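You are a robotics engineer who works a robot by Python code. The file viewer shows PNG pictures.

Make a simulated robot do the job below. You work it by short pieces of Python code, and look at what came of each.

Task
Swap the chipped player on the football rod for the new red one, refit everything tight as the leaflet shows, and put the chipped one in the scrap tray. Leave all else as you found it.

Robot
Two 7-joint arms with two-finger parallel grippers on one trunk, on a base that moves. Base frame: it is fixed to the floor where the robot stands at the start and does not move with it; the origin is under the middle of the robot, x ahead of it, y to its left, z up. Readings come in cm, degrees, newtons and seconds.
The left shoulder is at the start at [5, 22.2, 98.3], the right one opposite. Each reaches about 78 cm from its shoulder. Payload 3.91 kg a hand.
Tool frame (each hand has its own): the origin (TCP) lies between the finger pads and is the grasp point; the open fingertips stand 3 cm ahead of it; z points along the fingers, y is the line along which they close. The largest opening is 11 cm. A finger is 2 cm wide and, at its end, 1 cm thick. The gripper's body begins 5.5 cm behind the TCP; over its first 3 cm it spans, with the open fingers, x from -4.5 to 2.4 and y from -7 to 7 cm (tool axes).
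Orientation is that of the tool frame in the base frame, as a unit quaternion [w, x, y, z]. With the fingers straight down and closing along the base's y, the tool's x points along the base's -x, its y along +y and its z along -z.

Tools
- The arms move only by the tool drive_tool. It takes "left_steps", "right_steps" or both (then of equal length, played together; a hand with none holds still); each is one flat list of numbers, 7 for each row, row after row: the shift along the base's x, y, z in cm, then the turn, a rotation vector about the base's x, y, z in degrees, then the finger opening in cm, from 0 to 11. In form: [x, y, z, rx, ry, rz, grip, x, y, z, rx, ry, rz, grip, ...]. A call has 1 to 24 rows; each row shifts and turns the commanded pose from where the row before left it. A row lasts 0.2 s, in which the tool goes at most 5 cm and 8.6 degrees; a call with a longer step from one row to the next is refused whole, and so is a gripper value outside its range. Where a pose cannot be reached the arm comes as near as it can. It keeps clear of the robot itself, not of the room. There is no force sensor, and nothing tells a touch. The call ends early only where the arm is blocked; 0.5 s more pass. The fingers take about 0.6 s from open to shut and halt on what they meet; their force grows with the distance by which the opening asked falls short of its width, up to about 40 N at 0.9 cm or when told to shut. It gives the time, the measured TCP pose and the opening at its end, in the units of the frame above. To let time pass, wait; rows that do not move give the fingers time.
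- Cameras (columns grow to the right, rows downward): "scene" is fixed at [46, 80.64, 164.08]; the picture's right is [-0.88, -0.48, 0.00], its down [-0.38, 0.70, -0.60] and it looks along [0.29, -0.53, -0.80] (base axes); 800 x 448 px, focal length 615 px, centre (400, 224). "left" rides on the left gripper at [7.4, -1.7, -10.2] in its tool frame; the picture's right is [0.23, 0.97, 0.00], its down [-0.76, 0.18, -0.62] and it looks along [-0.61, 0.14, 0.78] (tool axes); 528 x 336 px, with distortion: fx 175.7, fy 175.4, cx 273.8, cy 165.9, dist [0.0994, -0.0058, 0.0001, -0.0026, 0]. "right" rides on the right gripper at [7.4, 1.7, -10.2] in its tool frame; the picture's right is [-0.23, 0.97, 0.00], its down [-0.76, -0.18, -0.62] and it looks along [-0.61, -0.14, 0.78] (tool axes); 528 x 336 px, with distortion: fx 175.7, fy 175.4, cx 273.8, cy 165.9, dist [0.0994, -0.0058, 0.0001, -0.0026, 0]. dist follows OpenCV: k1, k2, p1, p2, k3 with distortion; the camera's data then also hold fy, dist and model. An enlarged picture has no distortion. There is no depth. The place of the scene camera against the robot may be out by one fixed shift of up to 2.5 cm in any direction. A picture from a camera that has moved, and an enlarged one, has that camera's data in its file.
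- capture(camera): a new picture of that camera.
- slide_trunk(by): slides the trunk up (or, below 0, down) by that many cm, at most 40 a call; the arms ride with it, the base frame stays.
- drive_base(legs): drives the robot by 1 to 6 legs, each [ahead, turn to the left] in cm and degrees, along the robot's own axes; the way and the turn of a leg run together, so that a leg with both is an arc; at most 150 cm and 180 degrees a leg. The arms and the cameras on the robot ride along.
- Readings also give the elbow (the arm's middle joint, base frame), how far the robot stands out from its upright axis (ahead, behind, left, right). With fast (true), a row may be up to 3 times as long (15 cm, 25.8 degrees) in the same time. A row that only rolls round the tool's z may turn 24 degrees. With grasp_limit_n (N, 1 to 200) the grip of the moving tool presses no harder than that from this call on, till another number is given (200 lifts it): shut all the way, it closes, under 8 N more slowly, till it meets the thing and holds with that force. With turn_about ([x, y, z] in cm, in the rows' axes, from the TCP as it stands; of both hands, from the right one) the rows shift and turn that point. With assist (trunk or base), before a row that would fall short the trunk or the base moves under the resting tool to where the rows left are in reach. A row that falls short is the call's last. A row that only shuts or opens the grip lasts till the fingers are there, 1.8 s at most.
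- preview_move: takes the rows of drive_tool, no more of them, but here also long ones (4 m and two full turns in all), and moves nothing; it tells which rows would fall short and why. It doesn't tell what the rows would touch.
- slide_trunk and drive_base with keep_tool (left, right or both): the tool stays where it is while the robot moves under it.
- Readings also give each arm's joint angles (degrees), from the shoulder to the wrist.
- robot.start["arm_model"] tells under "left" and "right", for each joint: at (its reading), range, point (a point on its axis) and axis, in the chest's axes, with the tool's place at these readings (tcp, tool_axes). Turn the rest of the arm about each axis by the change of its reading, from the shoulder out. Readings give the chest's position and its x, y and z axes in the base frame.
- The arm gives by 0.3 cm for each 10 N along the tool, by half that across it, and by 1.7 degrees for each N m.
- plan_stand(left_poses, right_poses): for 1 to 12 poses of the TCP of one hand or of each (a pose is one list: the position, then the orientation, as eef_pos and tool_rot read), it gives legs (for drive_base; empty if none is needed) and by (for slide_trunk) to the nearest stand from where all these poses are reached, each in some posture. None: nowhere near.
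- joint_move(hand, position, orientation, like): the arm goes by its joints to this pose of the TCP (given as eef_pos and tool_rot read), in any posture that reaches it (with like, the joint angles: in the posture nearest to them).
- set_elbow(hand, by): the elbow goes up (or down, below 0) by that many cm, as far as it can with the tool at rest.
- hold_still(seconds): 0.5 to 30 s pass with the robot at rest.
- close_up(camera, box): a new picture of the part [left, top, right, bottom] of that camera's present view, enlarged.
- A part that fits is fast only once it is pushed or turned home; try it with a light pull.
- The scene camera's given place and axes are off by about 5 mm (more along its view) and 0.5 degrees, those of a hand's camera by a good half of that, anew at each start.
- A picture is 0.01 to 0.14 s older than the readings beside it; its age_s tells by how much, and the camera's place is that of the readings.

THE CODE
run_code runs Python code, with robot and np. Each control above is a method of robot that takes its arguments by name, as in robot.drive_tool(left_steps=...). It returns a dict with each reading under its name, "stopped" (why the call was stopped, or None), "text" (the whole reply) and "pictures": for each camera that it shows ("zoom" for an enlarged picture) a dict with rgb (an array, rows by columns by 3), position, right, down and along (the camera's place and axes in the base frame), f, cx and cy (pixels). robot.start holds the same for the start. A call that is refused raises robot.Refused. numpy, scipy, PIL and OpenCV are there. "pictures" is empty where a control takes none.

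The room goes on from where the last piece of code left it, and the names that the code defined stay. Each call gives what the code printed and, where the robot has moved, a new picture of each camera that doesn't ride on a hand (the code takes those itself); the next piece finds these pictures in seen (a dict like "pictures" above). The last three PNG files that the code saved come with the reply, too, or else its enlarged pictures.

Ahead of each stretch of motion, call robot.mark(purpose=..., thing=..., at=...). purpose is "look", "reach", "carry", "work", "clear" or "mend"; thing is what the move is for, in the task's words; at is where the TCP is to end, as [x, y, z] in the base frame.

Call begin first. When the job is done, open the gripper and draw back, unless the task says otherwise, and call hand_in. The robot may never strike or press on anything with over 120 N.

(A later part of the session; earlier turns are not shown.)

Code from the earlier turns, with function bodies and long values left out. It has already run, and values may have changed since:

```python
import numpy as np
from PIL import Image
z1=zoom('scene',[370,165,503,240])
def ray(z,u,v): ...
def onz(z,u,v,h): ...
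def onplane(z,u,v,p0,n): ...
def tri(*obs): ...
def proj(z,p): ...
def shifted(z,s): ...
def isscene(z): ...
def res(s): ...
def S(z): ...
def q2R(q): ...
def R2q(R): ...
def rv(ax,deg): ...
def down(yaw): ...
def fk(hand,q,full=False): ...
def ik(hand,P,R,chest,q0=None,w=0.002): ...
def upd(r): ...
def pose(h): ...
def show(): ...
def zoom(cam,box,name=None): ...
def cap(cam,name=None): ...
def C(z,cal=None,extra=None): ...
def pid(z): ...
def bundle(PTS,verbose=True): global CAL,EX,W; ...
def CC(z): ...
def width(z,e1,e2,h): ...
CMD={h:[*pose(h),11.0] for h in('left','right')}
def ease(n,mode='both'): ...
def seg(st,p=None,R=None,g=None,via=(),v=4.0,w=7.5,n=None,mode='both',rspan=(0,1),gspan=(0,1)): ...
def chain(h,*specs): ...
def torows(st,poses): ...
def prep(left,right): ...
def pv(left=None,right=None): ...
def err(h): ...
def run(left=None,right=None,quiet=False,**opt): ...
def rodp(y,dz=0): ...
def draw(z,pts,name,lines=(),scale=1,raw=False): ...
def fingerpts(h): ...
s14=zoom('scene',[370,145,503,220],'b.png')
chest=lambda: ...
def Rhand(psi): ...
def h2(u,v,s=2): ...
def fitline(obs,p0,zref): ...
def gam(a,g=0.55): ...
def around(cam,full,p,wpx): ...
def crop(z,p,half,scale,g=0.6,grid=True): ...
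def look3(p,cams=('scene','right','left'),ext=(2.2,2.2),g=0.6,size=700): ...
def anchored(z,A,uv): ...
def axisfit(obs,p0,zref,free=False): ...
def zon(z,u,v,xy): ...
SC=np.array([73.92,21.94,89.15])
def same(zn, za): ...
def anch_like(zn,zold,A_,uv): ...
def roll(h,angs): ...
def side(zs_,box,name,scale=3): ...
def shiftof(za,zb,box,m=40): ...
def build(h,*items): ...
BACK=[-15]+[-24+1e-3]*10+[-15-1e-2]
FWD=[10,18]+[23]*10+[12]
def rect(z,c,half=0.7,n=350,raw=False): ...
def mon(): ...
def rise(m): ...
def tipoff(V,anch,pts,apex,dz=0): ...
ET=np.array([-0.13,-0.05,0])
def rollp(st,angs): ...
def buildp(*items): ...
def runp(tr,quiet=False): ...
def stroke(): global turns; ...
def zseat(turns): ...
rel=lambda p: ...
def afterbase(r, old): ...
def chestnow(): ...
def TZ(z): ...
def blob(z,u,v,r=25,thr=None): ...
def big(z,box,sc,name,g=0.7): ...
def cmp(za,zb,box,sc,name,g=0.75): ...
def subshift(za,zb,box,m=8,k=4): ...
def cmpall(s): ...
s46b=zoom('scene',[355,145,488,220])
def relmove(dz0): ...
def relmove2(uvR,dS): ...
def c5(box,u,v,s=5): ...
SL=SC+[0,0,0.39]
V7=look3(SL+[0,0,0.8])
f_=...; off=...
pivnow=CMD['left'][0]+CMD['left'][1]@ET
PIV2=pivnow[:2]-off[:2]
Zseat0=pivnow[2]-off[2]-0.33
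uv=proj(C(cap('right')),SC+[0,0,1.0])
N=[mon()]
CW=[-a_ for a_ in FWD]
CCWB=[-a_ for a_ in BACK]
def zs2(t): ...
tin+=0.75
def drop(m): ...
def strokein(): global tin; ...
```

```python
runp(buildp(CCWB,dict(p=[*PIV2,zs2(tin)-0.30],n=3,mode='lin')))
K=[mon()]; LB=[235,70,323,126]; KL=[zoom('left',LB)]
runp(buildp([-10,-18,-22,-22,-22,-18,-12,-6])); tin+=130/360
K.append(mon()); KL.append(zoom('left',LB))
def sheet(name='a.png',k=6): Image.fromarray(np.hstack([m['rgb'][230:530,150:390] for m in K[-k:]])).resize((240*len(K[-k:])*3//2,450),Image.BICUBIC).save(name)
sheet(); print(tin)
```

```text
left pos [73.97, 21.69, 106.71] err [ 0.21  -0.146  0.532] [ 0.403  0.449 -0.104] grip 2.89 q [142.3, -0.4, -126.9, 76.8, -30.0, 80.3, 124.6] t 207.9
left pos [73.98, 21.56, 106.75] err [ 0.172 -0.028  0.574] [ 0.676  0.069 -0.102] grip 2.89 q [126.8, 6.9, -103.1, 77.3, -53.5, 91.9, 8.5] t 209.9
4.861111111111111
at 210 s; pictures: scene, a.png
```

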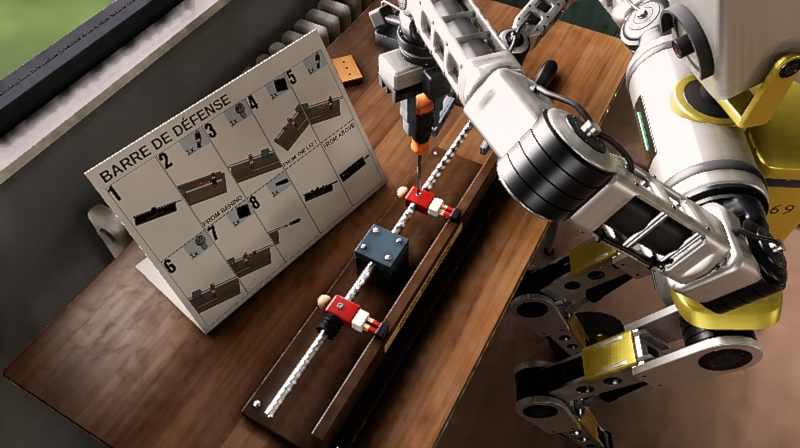

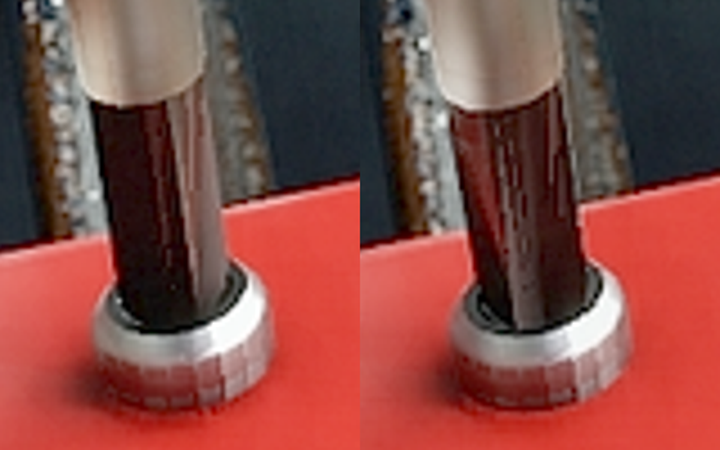

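```python
HB=[215,120,345,205]; KH=[zoom('left',HB)]
for i in range(5):
    runp(buildp([-10,-10])); tin+=20/360
    K.append(mon()); KL.append(zoom('left',LB)); KH.append(zoom('left',HB))
    lag=err('left')[1][2]; print(round(tin,3),'lag',round(lag,2))
    if lag>0.45: break
sheet()
```

```text
left pos [74.02, 21.6, 106.75] err [0.255 0.033 0.574] [0.418 0.154 0.127] grip 2.89 q [124.3, 7.3, -99.7, 77.0, -56.3, 94.0, -10.1] t 210.6
4.917 lag 0.13
left pos [73.97, 21.59, 106.74] err [0.254 0.028 0.564] [ 0.501  0.12  -0.167] grip 2.89 q [122.6, 7.7, -97.3, 77.3, -58.4, 95.3, -29.1] t 211.3
4.972 lag -0.17
left pos [73.87, 21.73, 106.55] err [0.201 0.156 0.374] [ 0.265 -0.096  0.245] grip 2.89 q [120.4, 8.3, -94.1, 77.8, -61.1, 97.0, -47.7] t 212.0
5.028 lag 0.24
left pos [73.88, 21.74, 106.55] err [0.251 0.139 0.374] [0.209 0.061 0.253] grip 2.89 q [118.3, 8.3, -91.2, 77.6, -63.5, 99.0, -66.6] t 212.7
5.083 lag 0.25
left pos [73.84, 21.77, 106.55] err [0.239 0.13  0.373] [ 0.212 -0.028  0.285] grip 2.89 q [117.0, 8.5, -89.4, 77.8, -64.9, 100.2, -85.9] t 213.4
5.139 lag 0.28
at 213 s; pictures: scene
```

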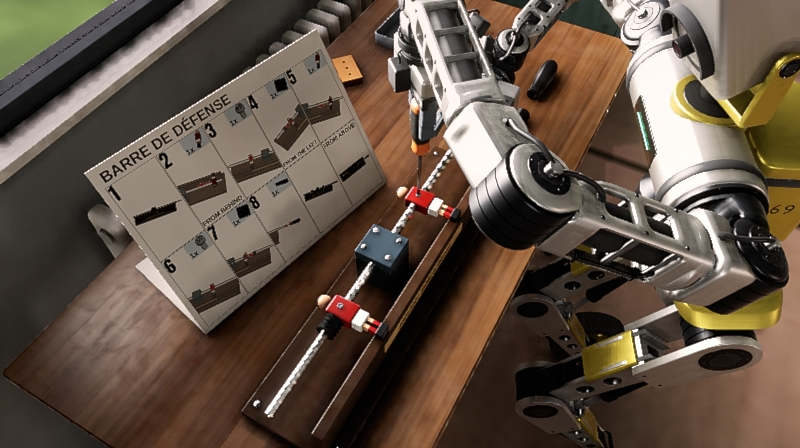

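```python
sheet('d.png')
Image.fromarray(np.hstack([gam(z['rgb'],0.7)[40:230,170:320] for z in KL[1:]])).resize((1800,380),Image.BICUBIC).save('e.png')
Image.fromarray(np.hstack([gam(z['rgb'],0.7)[:,110:410] for z in KH])).save('f.png')
```

```text
at 213 s; pictures: e.png, f.png
```

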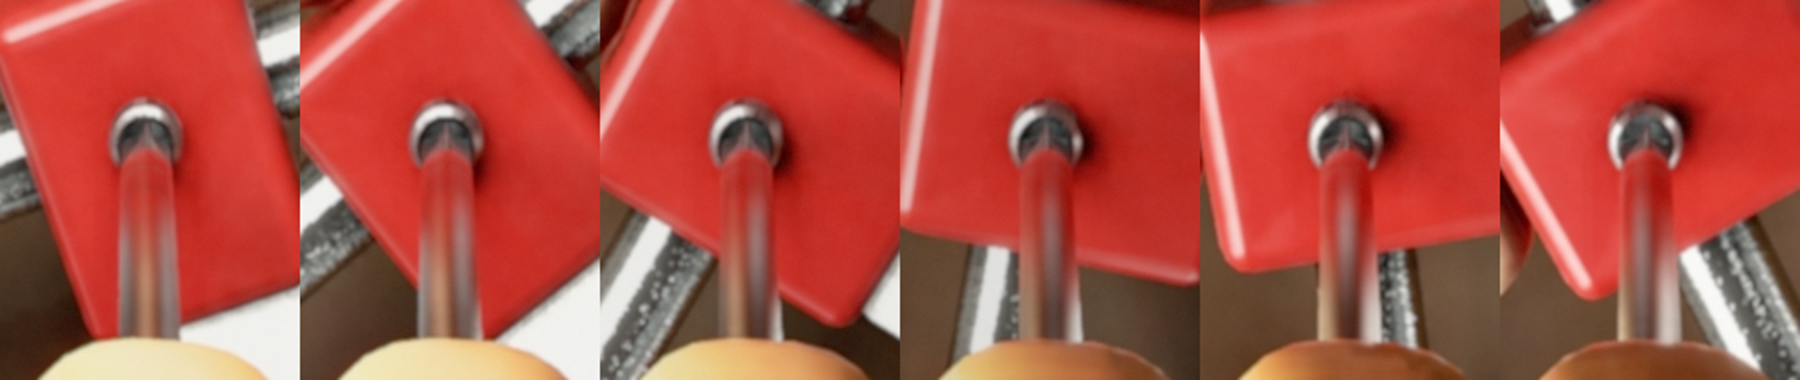

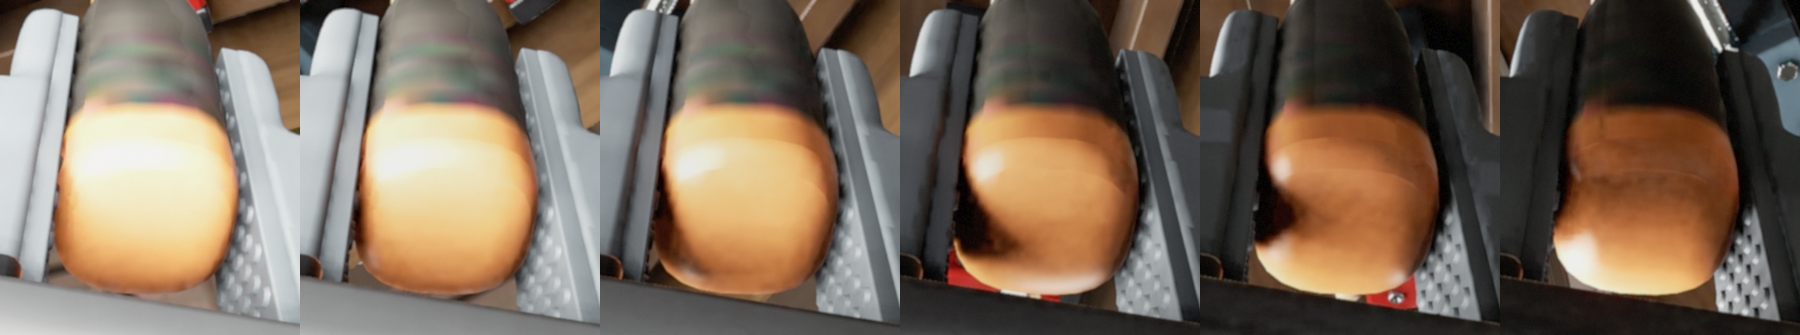

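```python
ims=[m['rgb'][300:530,175:365] for m in K[1:]]
im=Image.fromarray(np.vstack([np.hstack(ims[:3]),np.hstack(ims[3:6])])); im.resize((im.width*5//2,im.height*5//2),Image.BICUBIC).save('g.png')
print(len(K),[subshift(K[1],m,(205,440,335,470),8,2) for m in K[1:]])
```

```text
7 [(0.0, 0.0, 1.0), (2.0, 2.0, 0.96), (1.0, 3.0, 0.96), (3.5, 3.0, 0.95), (3.0, 3.5, 0.96), (4.0, 3.0, 0.97)]
at 213 s; pictures: g.png
```

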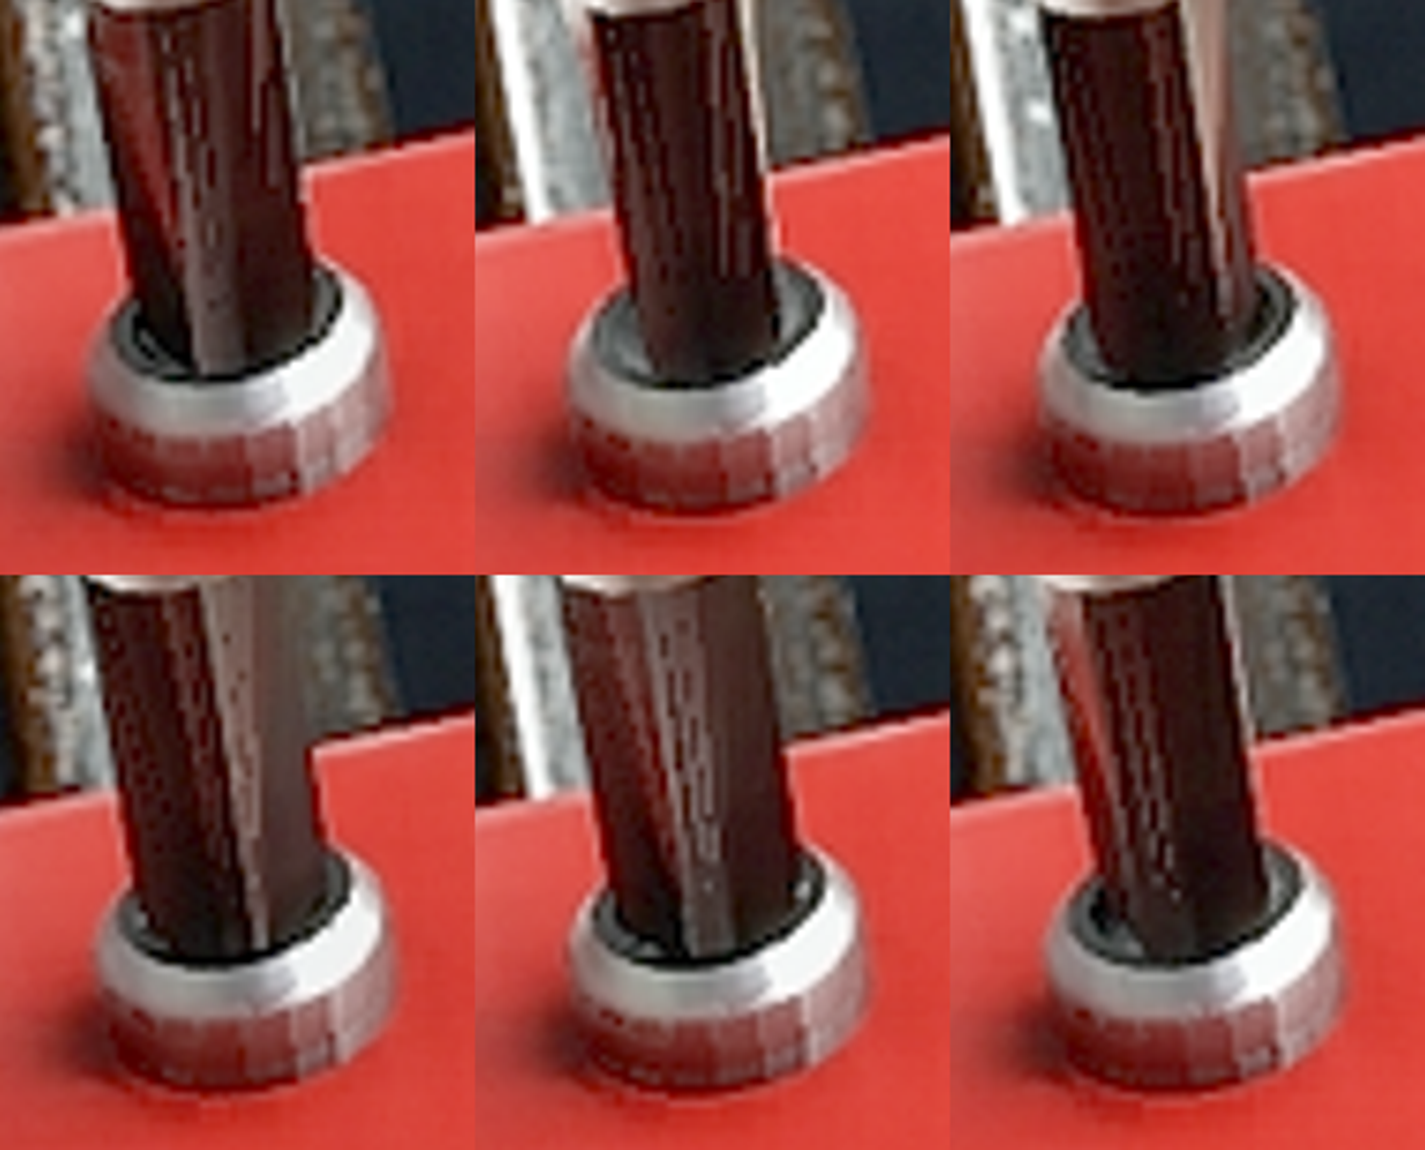

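```python
ims=[gam(z['rgb'],0.6)[80:140,213:273] for z in KL[1:]]
im=Image.fromarray(np.vstack([np.hstack(ims[:3]),np.hstack(ims[3:6])])); im.resize((im.width*8,im.height*8),Image.BICUBIC).save('h.png')
s55=zoom('scene',[355,145,488,220]); cmp(s14,s55,(250,250,430,340),4,'i.png')
print(subshift(s46b,s55,(295,310,335,375)),subshift(s46b,s55,(560,365,645,435)))
```

```text
(-0.5, 0.75, 0.99) (-0.25, 0.5, 0.99)
at 213 s; pictures: h.png, i.png
```

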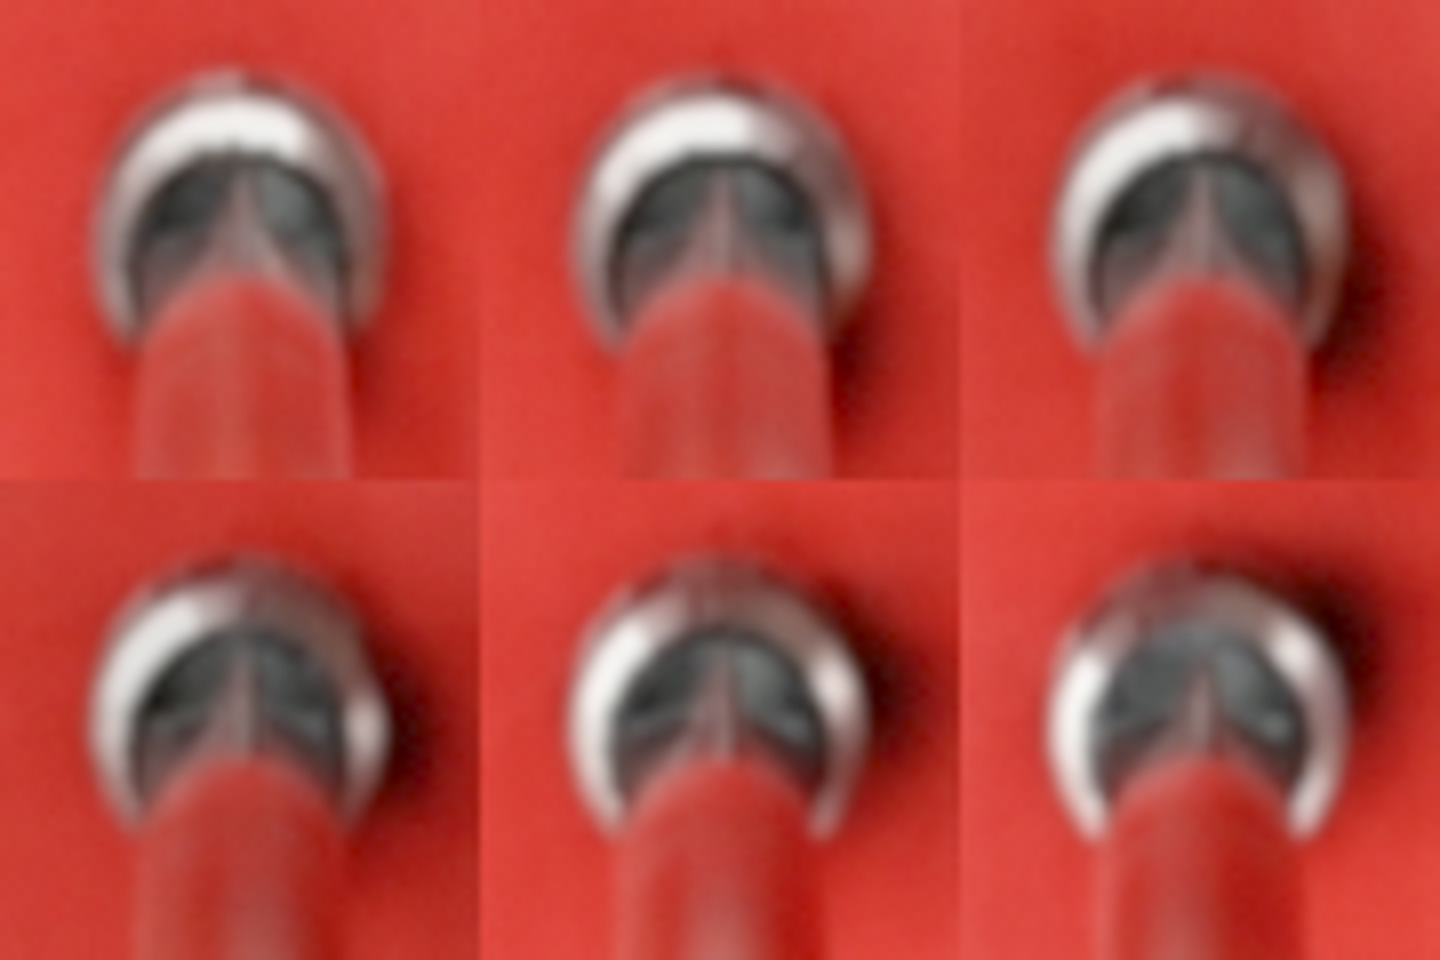

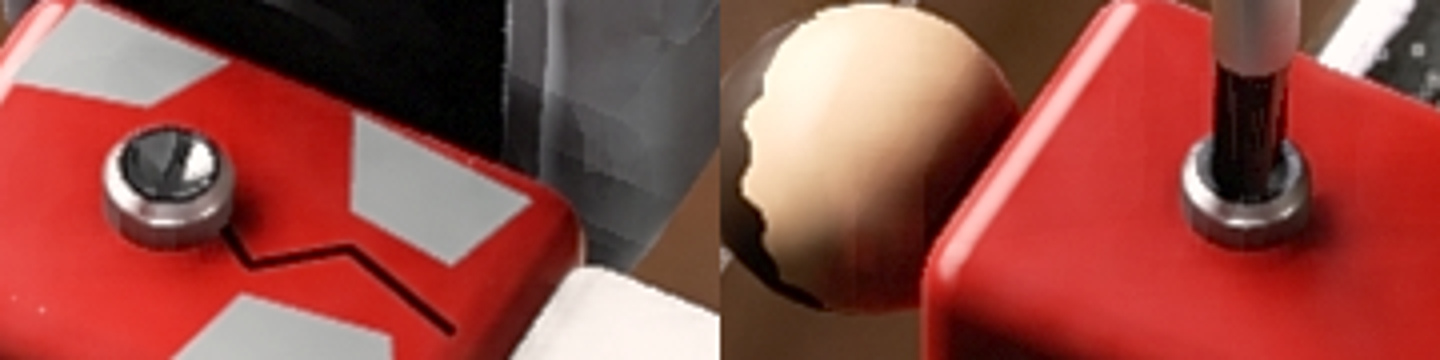

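```python
runp(buildp(dict(p=[*PIV2,zs2(5)+1.7],n=3,mode='lin')))
V9=look3(SC+[0,0,1.2],size=700)
```

```text
left pos [73.8, 21.56, 108.4] err [ 0.199 -0.08   0.263] [-0.346  0.105 -0.121] grip 2.89 q [118.3, 7.8, -88.1, 75.3, -63.8, 102.1, -87.1] t 214.4
at 214 s; pictures: scene, a.png, b.png, c.png
```

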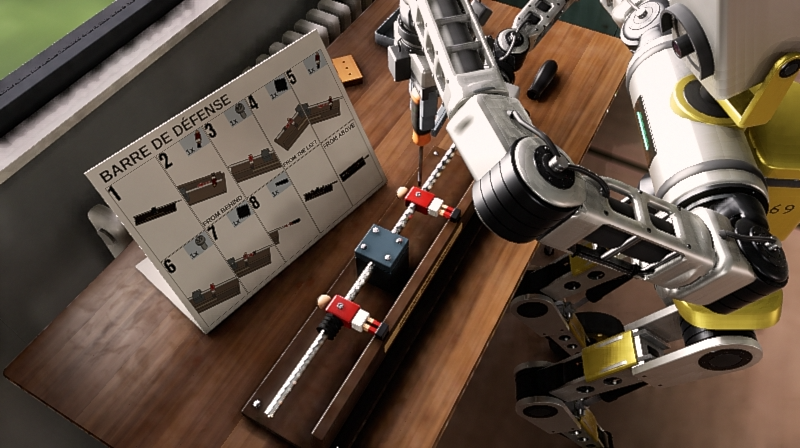

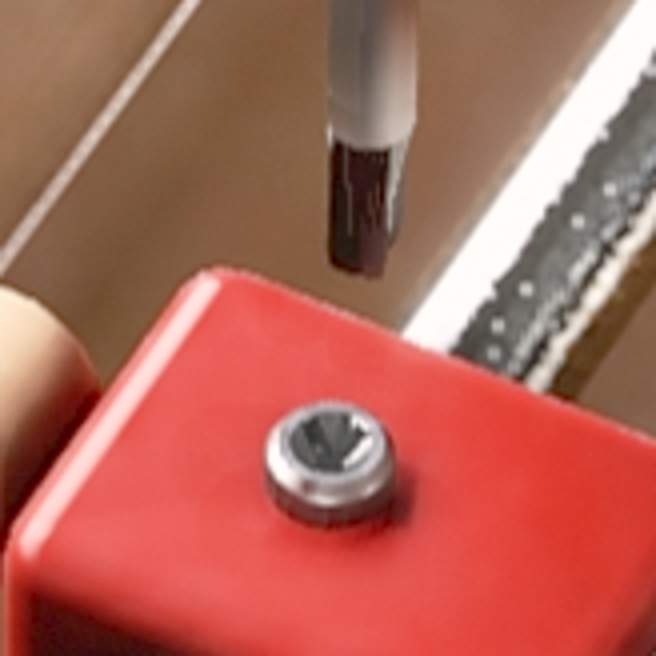

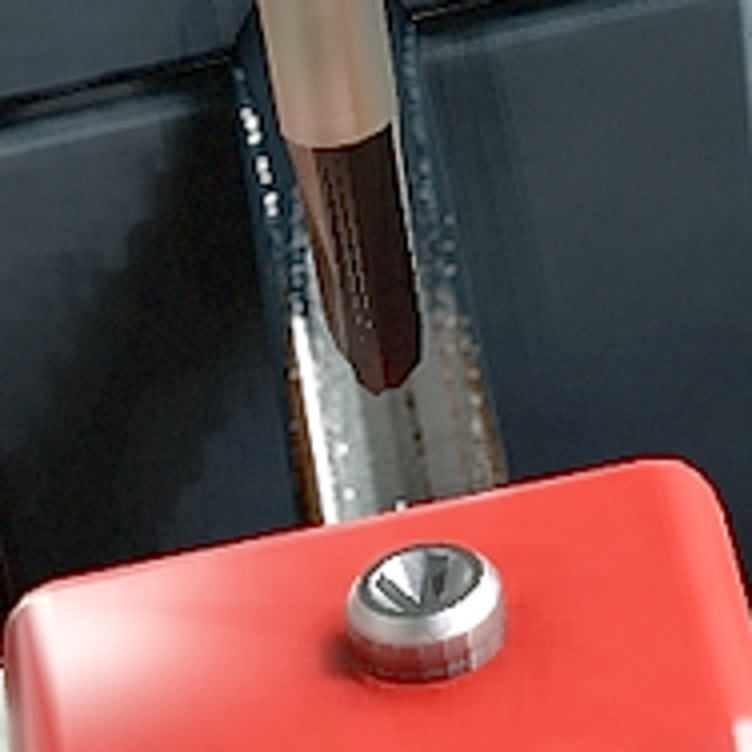

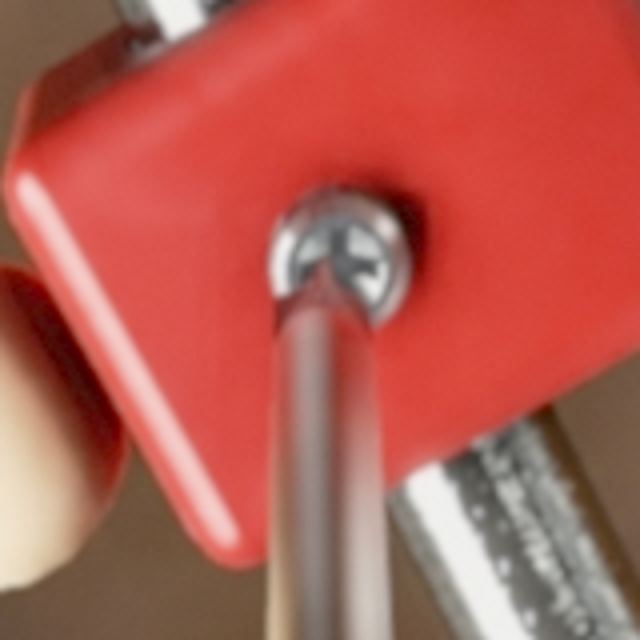

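```python
off,f_=tipoff(V9,{'scene':(331,438),'right':(423,582),'left':(341,265)},{'scene':[(374,60),(366,210)],'right':[(326,60),(368,310)],'left':[(327,400),(330,600)]},(383,394),0.0)
print(off,f_)
Image.fromarray(np.hstack([rect(anchored(V9['right'],SC,(423,582)),SC,raw=True),rect(anchored(V9['left'],SC,(341,265)),SC,raw=True),rect(anchored(V9['scene'],SC,(331,438)),SC,raw=True)])).save('j.png')
pivnow=CMD['left'][0]+CMD['left'][1]@ET; print(pivnow, pivnow[2]-off[2]-0.33, zs2(5))
```

```text
[-0.064 -0.308  1.428] [ 0.005 -0.012 -0.009 -0.002  0.005  0.001 -0.002 -0.003]
[ 73.726  21.701 108.137] 106.37886165097449 106.43683249639881
at 214 s; pictures: j.png
```

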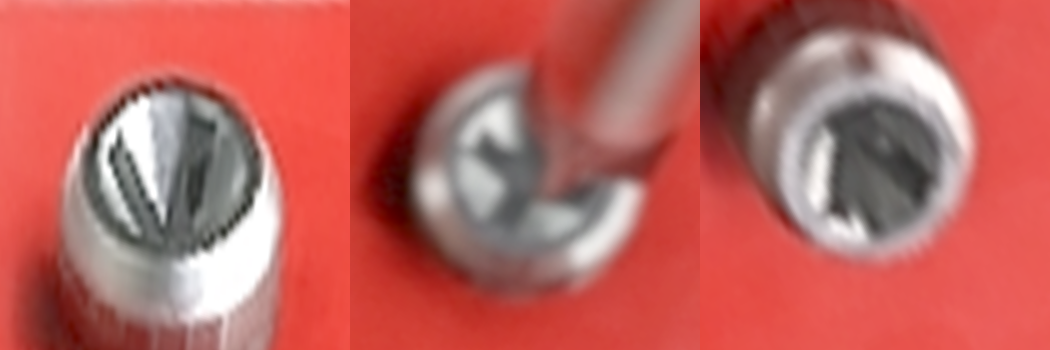

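```python
PIV3=PIV2+[0.06,0.26]; Z3=106.40
R_=CMD['left'][1]@rv([0,0,1],-12)
st=CMD['left']; c_=st[0]+st[1]@ET
tr=seg(st,p=np.array([*PIV3,Z3+0.6])-R_@ET,R=R_,n=3,mode='lin'); tr+=seg(tr[-1],p=np.array([*PIV3,Z3-0.40])-R_@ET,n=4,mode='lin')
runp(tr)
K2=[mon()]; KL2=[zoom('left',LB)]
for i in range(3):
    runp(buildp([-5.5,-5.5])); K2.append(mon()); KL2.append(zoom('left',LB))
    lag=err('left')[1][2]; print('lag',round(lag,2))
    if lag>1.2: break
ims=[m['rgb'][300:530,175:365] for m in K2]; im=Image.fromarray(np.hstack(ims)); im.resize((im.width*2,im.height*2),Image.BICUBIC).save('k.png')
ims=[gam(z['rgb'],0.6)[80:140,213:273] for z in KL2]; im=Image.fromarray(np.hstack(ims)); im.resize((im.width*6,im.height*6),Image.BICUBIC).save('l.png')
```

```text
left pos [73.74, 21.76, 106.59] err [ 0.064 -0.115  0.59 ] [-0.3    0.001 -0.334] grip 2.89 q [117.5, 8.9, -90.1, 77.9, -64.1, 99.4, -75.2] t 216.0
left pos [73.76, 21.76, 106.55] err [ 0.098 -0.138  0.55 ] [-0.195  0.046  0.158] grip 2.89 q [117.3, 8.8, -89.9, 77.7, -64.2, 99.7, -85.6] t 216.8
lag 0.16
left pos [73.74, 21.78, 106.55] err [ 0.088 -0.143  0.55 ] [-0.191  0.036  0.087] grip 2.89 q [116.2, 8.9, -88.4, 77.8, -65.5, 100.6, -96.2] t 217.6
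lag 0.09
left pos [73.73, 21.8, 106.55] err [ 0.083 -0.149  0.55 ] [-0.3   -0.001  0.35 ] grip 2.89 q [115.2, 8.9, -86.9, 77.9, -66.7, 101.6, -106.6] t 218.3
lag 0.35
at 218 s; pictures: scene, k.png, l.png
```

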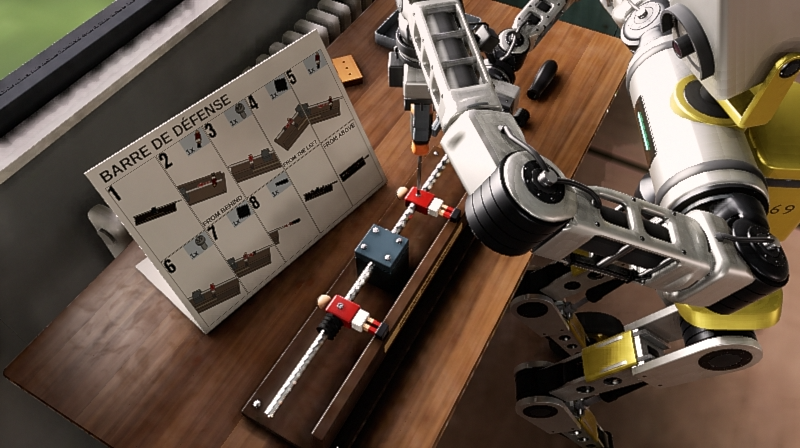

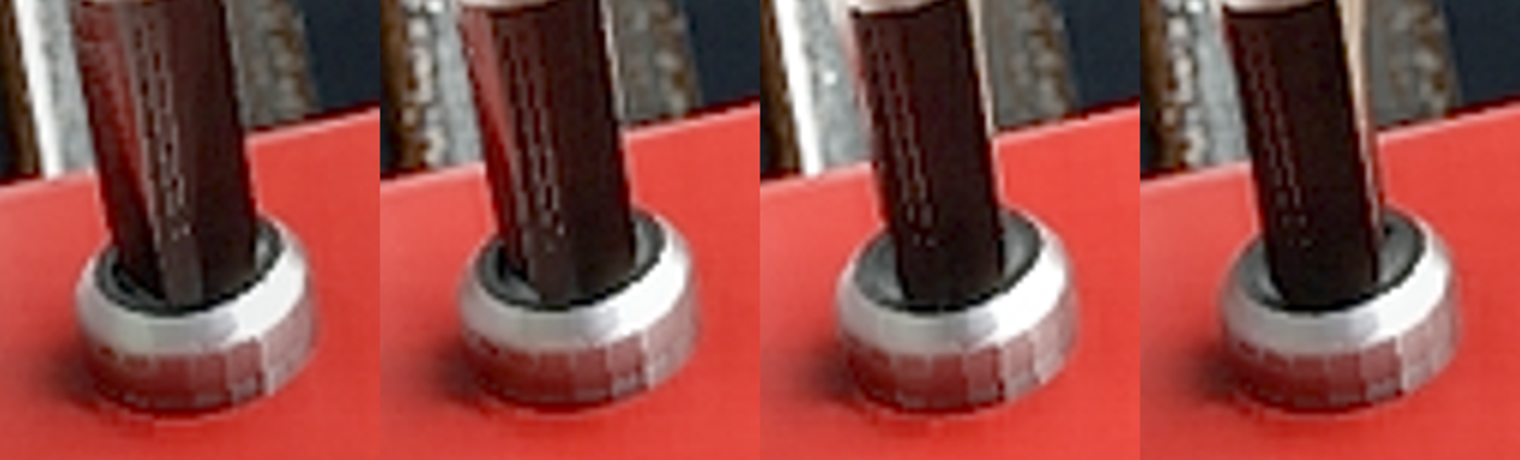

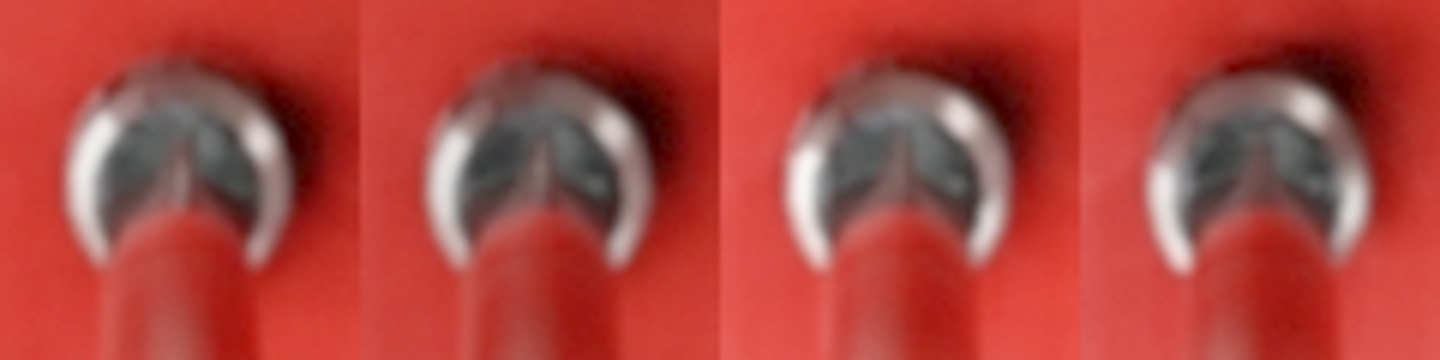

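```python
robot.mark(purpose='clear',thing='screwdriver (out of the screw)',at=[*PIV3,Z3+2])
runp(buildp(dict(p=[*PIV3,Z3+2.0],n=3,mode='lin')))
V10=look3(SC+[0,0,1.2],size=700)
```

```text
left pos [73.83, 21.84, 108.69] err [ 0.183 -0.109  0.29 ] [-0.352  0.224 -0.122] grip 2.89 q [117.0, 7.9, -85.7, 74.9, -65.6, 104.2, -107.9] t 219.4
at 219 s; pictures: scene, a.png, b.png, c.png
```

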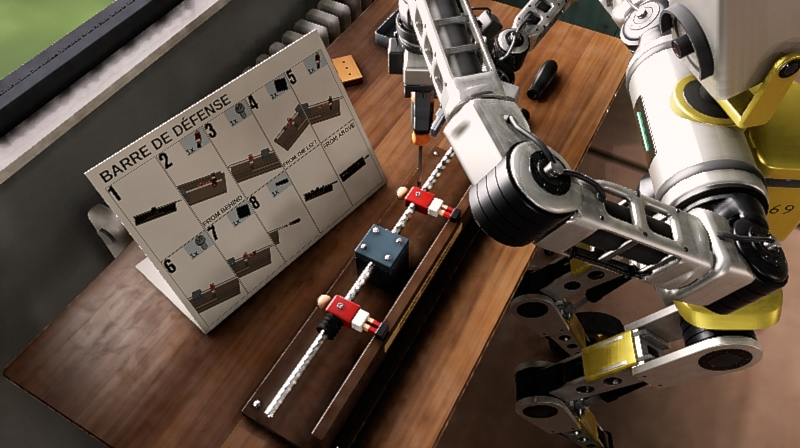

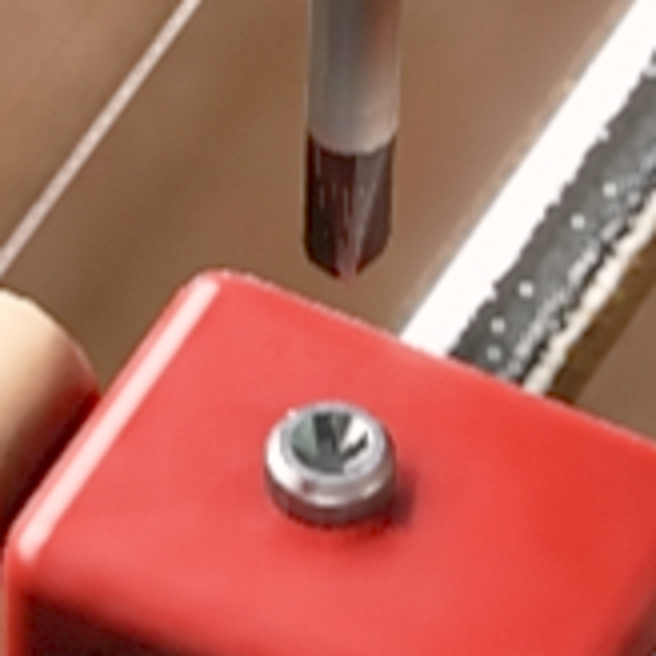

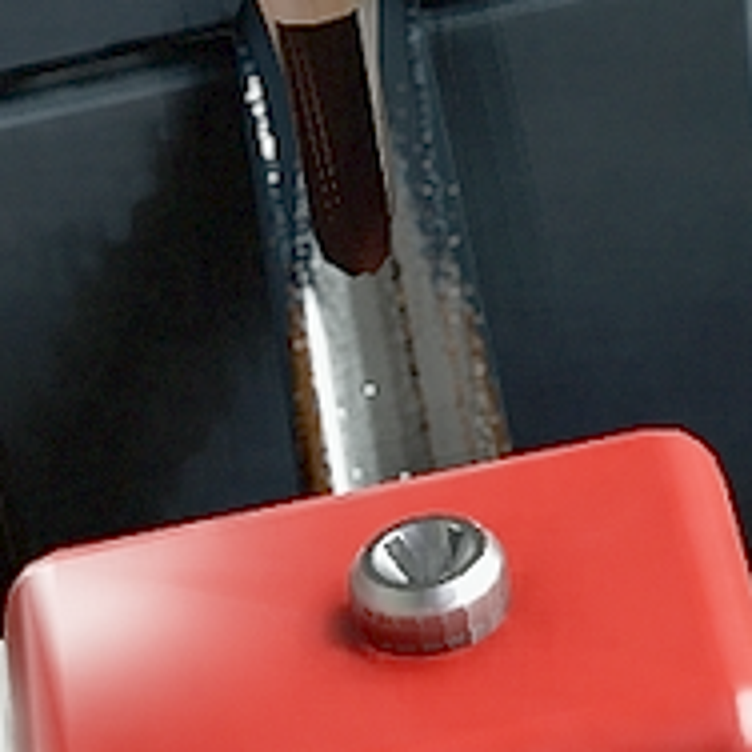

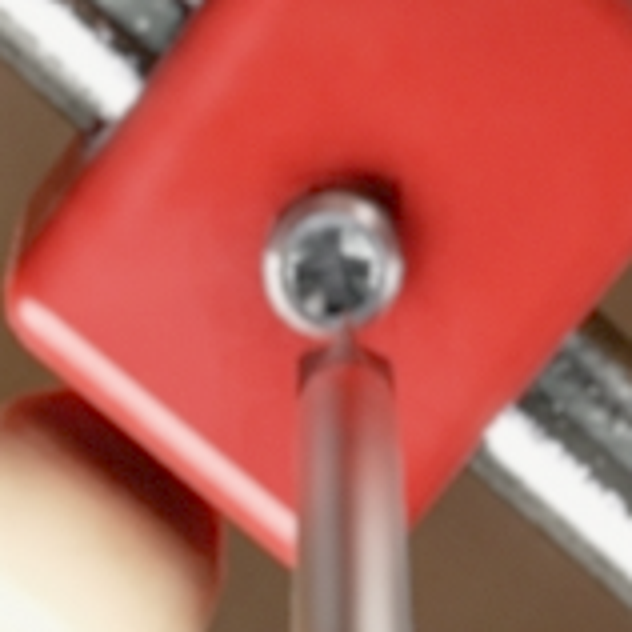

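```python
an={'scene':(331,439),'right':(427,551),'left':(334,274)}
off,f_=tipoff(V10,an,{'scene':[(354,60),(348,220)],'right':[(317,10),(350,240)],'left':[(350,420),(354,600)]},(363,276),0.0)
print(off,f_)
Image.fromarray(np.hstack([rect(anchored(V10[k],SC,an[k]),SC,0.55,450,raw=True) for k in('right','left','scene')])).save('j2.png')
print('yaw',np.degrees(np.arctan2(-CMD['left'][1][1,0],-CMD['left'][1][0,0])))
s56=zoom('scene',[355,145,488,220]); s14b=s14
z1b=zoom('scene',[370,165,503,240]); cmp(z1,z1b,(250,140,340,215),8,'m.png'); print('screw',subshift(z1,z1b,(272,158,312,196)),'player',subshift(z1,z1b,(205,195,250,250)))
```

```text
[-0.116  0.044  1.772] [-0.009 -0.018 -0.007 -0.028  0.014  0.002  0.011 -0.003]
yaw 25.999690548792614
screw (-0.25, 0.0, 0.9) player (-1.25, 1.25, 0.99)
at 219 s; pictures: j2.png, m.png
```

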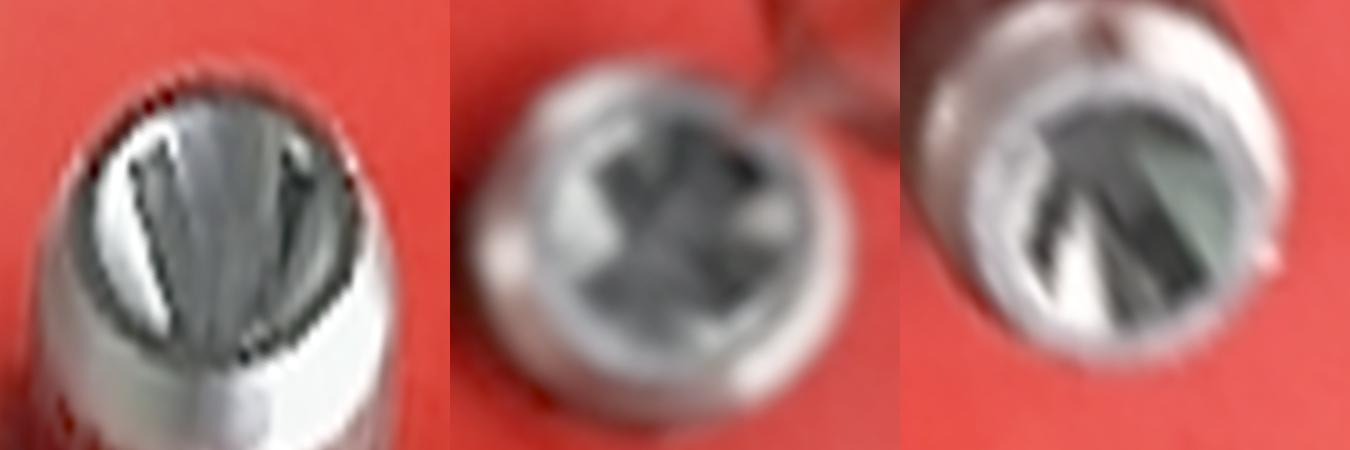

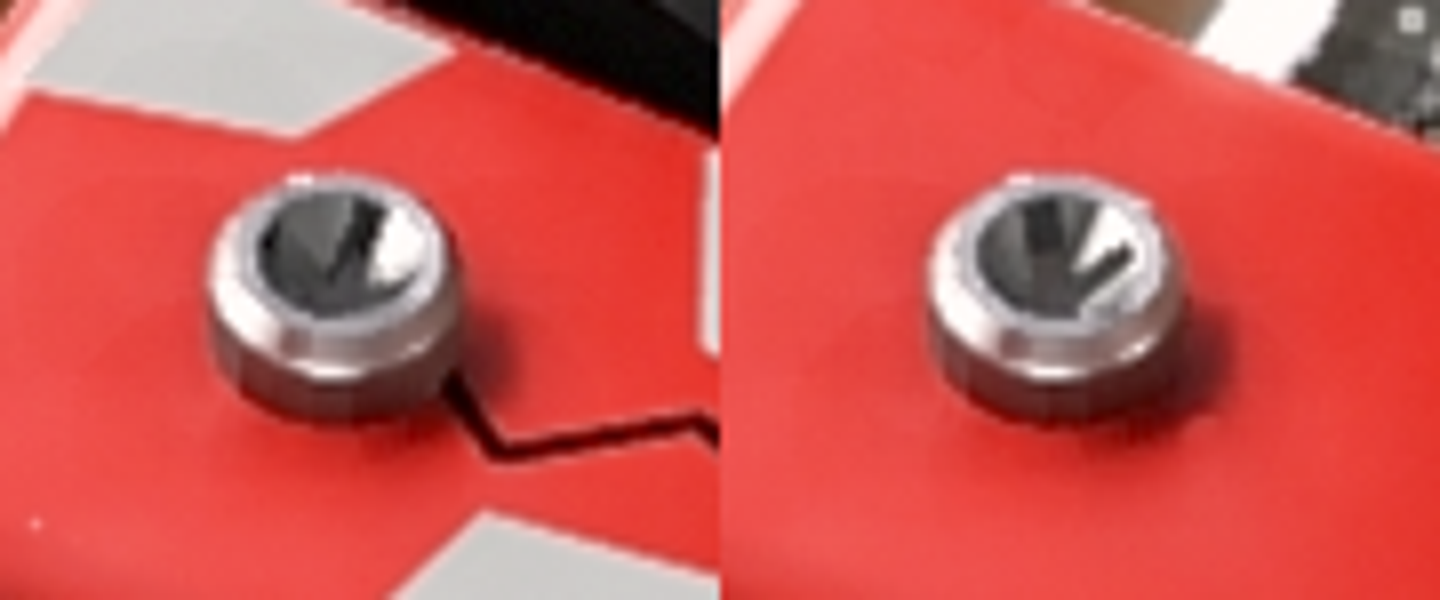

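```python
robot.mark(purpose='work',thing='screw (tighten)',at=[*PIV3,Z3-0.4])
PIV4=PIV3+[0.07,-0.08]
runp(buildp([14,24-1e-3,24-1e-3,24-1e-3,14],dict(p=[*PIV4,Z3+0.6],n=2,mode='lin'),dict(p=[*PIV4,Z3-0.38],n=4,mode='lin')))
K3=[mon()]; KL3=[zoom('left',LB)]; SS=[zoom('scene',[370,165,503,240])]
for i in range(4):
    runp(buildp([-8,-12,-8])); K3.append(mon()); KL3.append(zoom('left',LB)); SS.append(zoom('scene',[370,165,503,240]))
    lag=err('left')[1][2]; print('lag',round(lag,2),'player',subshift(z1,SS[-1],(205,195,250,250)))
    if lag>0.7: break
ims=[m['rgb'][300:530,175:365] for m in K3]; im=Image.fromarray(np.hstack(ims)); im.resize((im.width*2,im.height*2),Image.BICUBIC).save('k2.png')
ims=[gam(z['rgb'],0.6)[80:140,213:273] for z in KL3]; im=Image.fromarray(np.hstack(ims)); im.resize((im.width*6,im.height*6),Image.BICUBIC).save('l2.png')
```

```text
left pos [74.04, 21.68, 106.86] err [ 0.148 -0.067  0.841] [ 0.056 -0.309 -0.357] grip 2.89 q [125.0, 7.6, -100.2, 76.9, -55.6, 93.4, -12.1] t 221.7
left pos [74.05, 21.63, 106.78] err [ 0.225 -0.115  0.761] [0.346 0.045 0.192] grip 2.89 q [121.8, 8.0, -95.8, 77.2, -59.5, 96.3, -37.5] t 222.8
lag 0.19 player (-1.25, 1.25, 0.99)
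left pos [74.06, 21.64, 106.78] err [ 0.295 -0.136  0.761] [ 0.141  0.169 -0.106] grip 2.89 q [119.2, 8.1, -92.4, 77.2, -62.4, 98.5, -64.6] t 223.9
lag -0.11 player (-1.25, 1.25, 0.99)
left pos [73.91, 21.66, 106.66] err [ 0.184 -0.171  0.64 ] [0.169 0.057 0.095] grip 2.89 q [117.3, 8.4, -89.7, 77.4, -64.5, 100.1, -91.5] t 224.9
lag 0.09 player (-1.25, 1.25, 0.99)
left pos [73.96, 21.81, 106.66] err [ 0.242 -0.088  0.64 ] [0.013 0.269 0.14 ] grip 2.89 q [114.6, 8.3, -86.1, 77.4, -67.5, 102.6, -118.5] t 225.9
lag 0.14 player (-1.5, 1.5, 0.99)
at 226 s; pictures: scene, k2.png, l2.png
```

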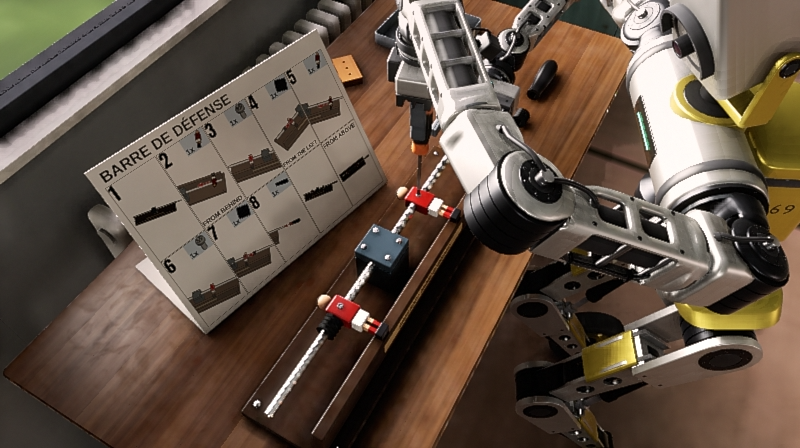

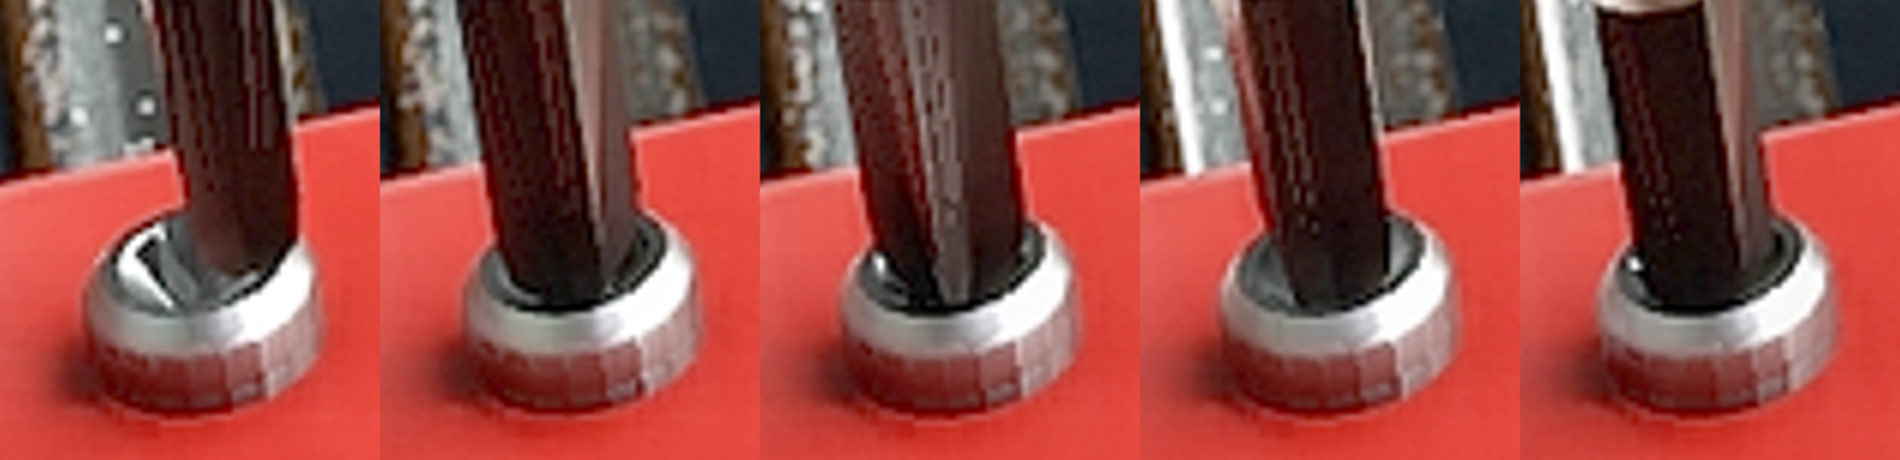

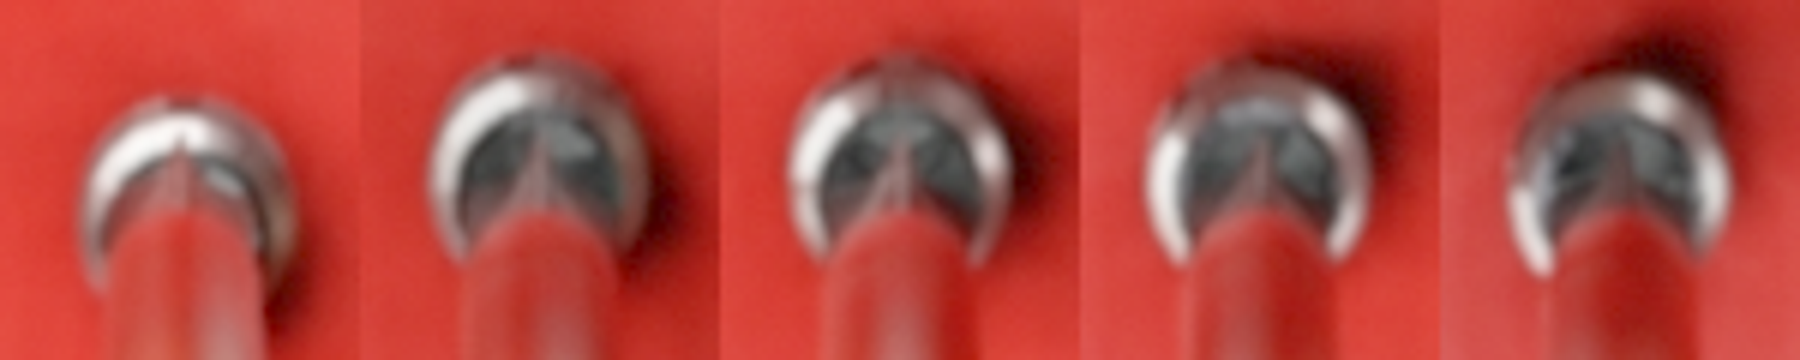

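```python
for i in range(2):
    runp(buildp([-7.5,-7.5])); K3.append(mon()); KL3.append(zoom('left',LB))
    lag=err('left')[1][2]; print('lag',round(lag,2))
    if lag>0.9: break
ims=[m['rgb'][270:530,175:365] for m in K3[-4:]]; im=Image.fromarray(np.hstack(ims)); im.resize((im.width*2,im.height*2),Image.BICUBIC).save('k3.png')
ims=[gam(z['rgb'],0.6)[80:140,213:273] for z in KL3[-4:]]; im=Image.fromarray(np.hstack(ims)); im.resize((im.width*6,im.height*6),Image.BICUBIC).save('l3.png')
```

```text
left pos [74.0, 21.86, 106.65] err [ 0.273 -0.073  0.63 ] [0.048 0.455 0.202] grip 2.89 q [113.2, 8.2, -84.3, 77.1, -68.9, 103.9, -133.1] t 226.6
lag 0.2
left pos [73.94, 21.86, 106.61] err [ 0.195 -0.105  0.59 ] [0.072 0.178 0.375] grip 2.89 q [112.1, 8.3, -82.5, 77.7, -70.4, 104.8, -147.2] t 227.5
lag 0.38
at 227 s; pictures: scene, k3.png, l3.png
```

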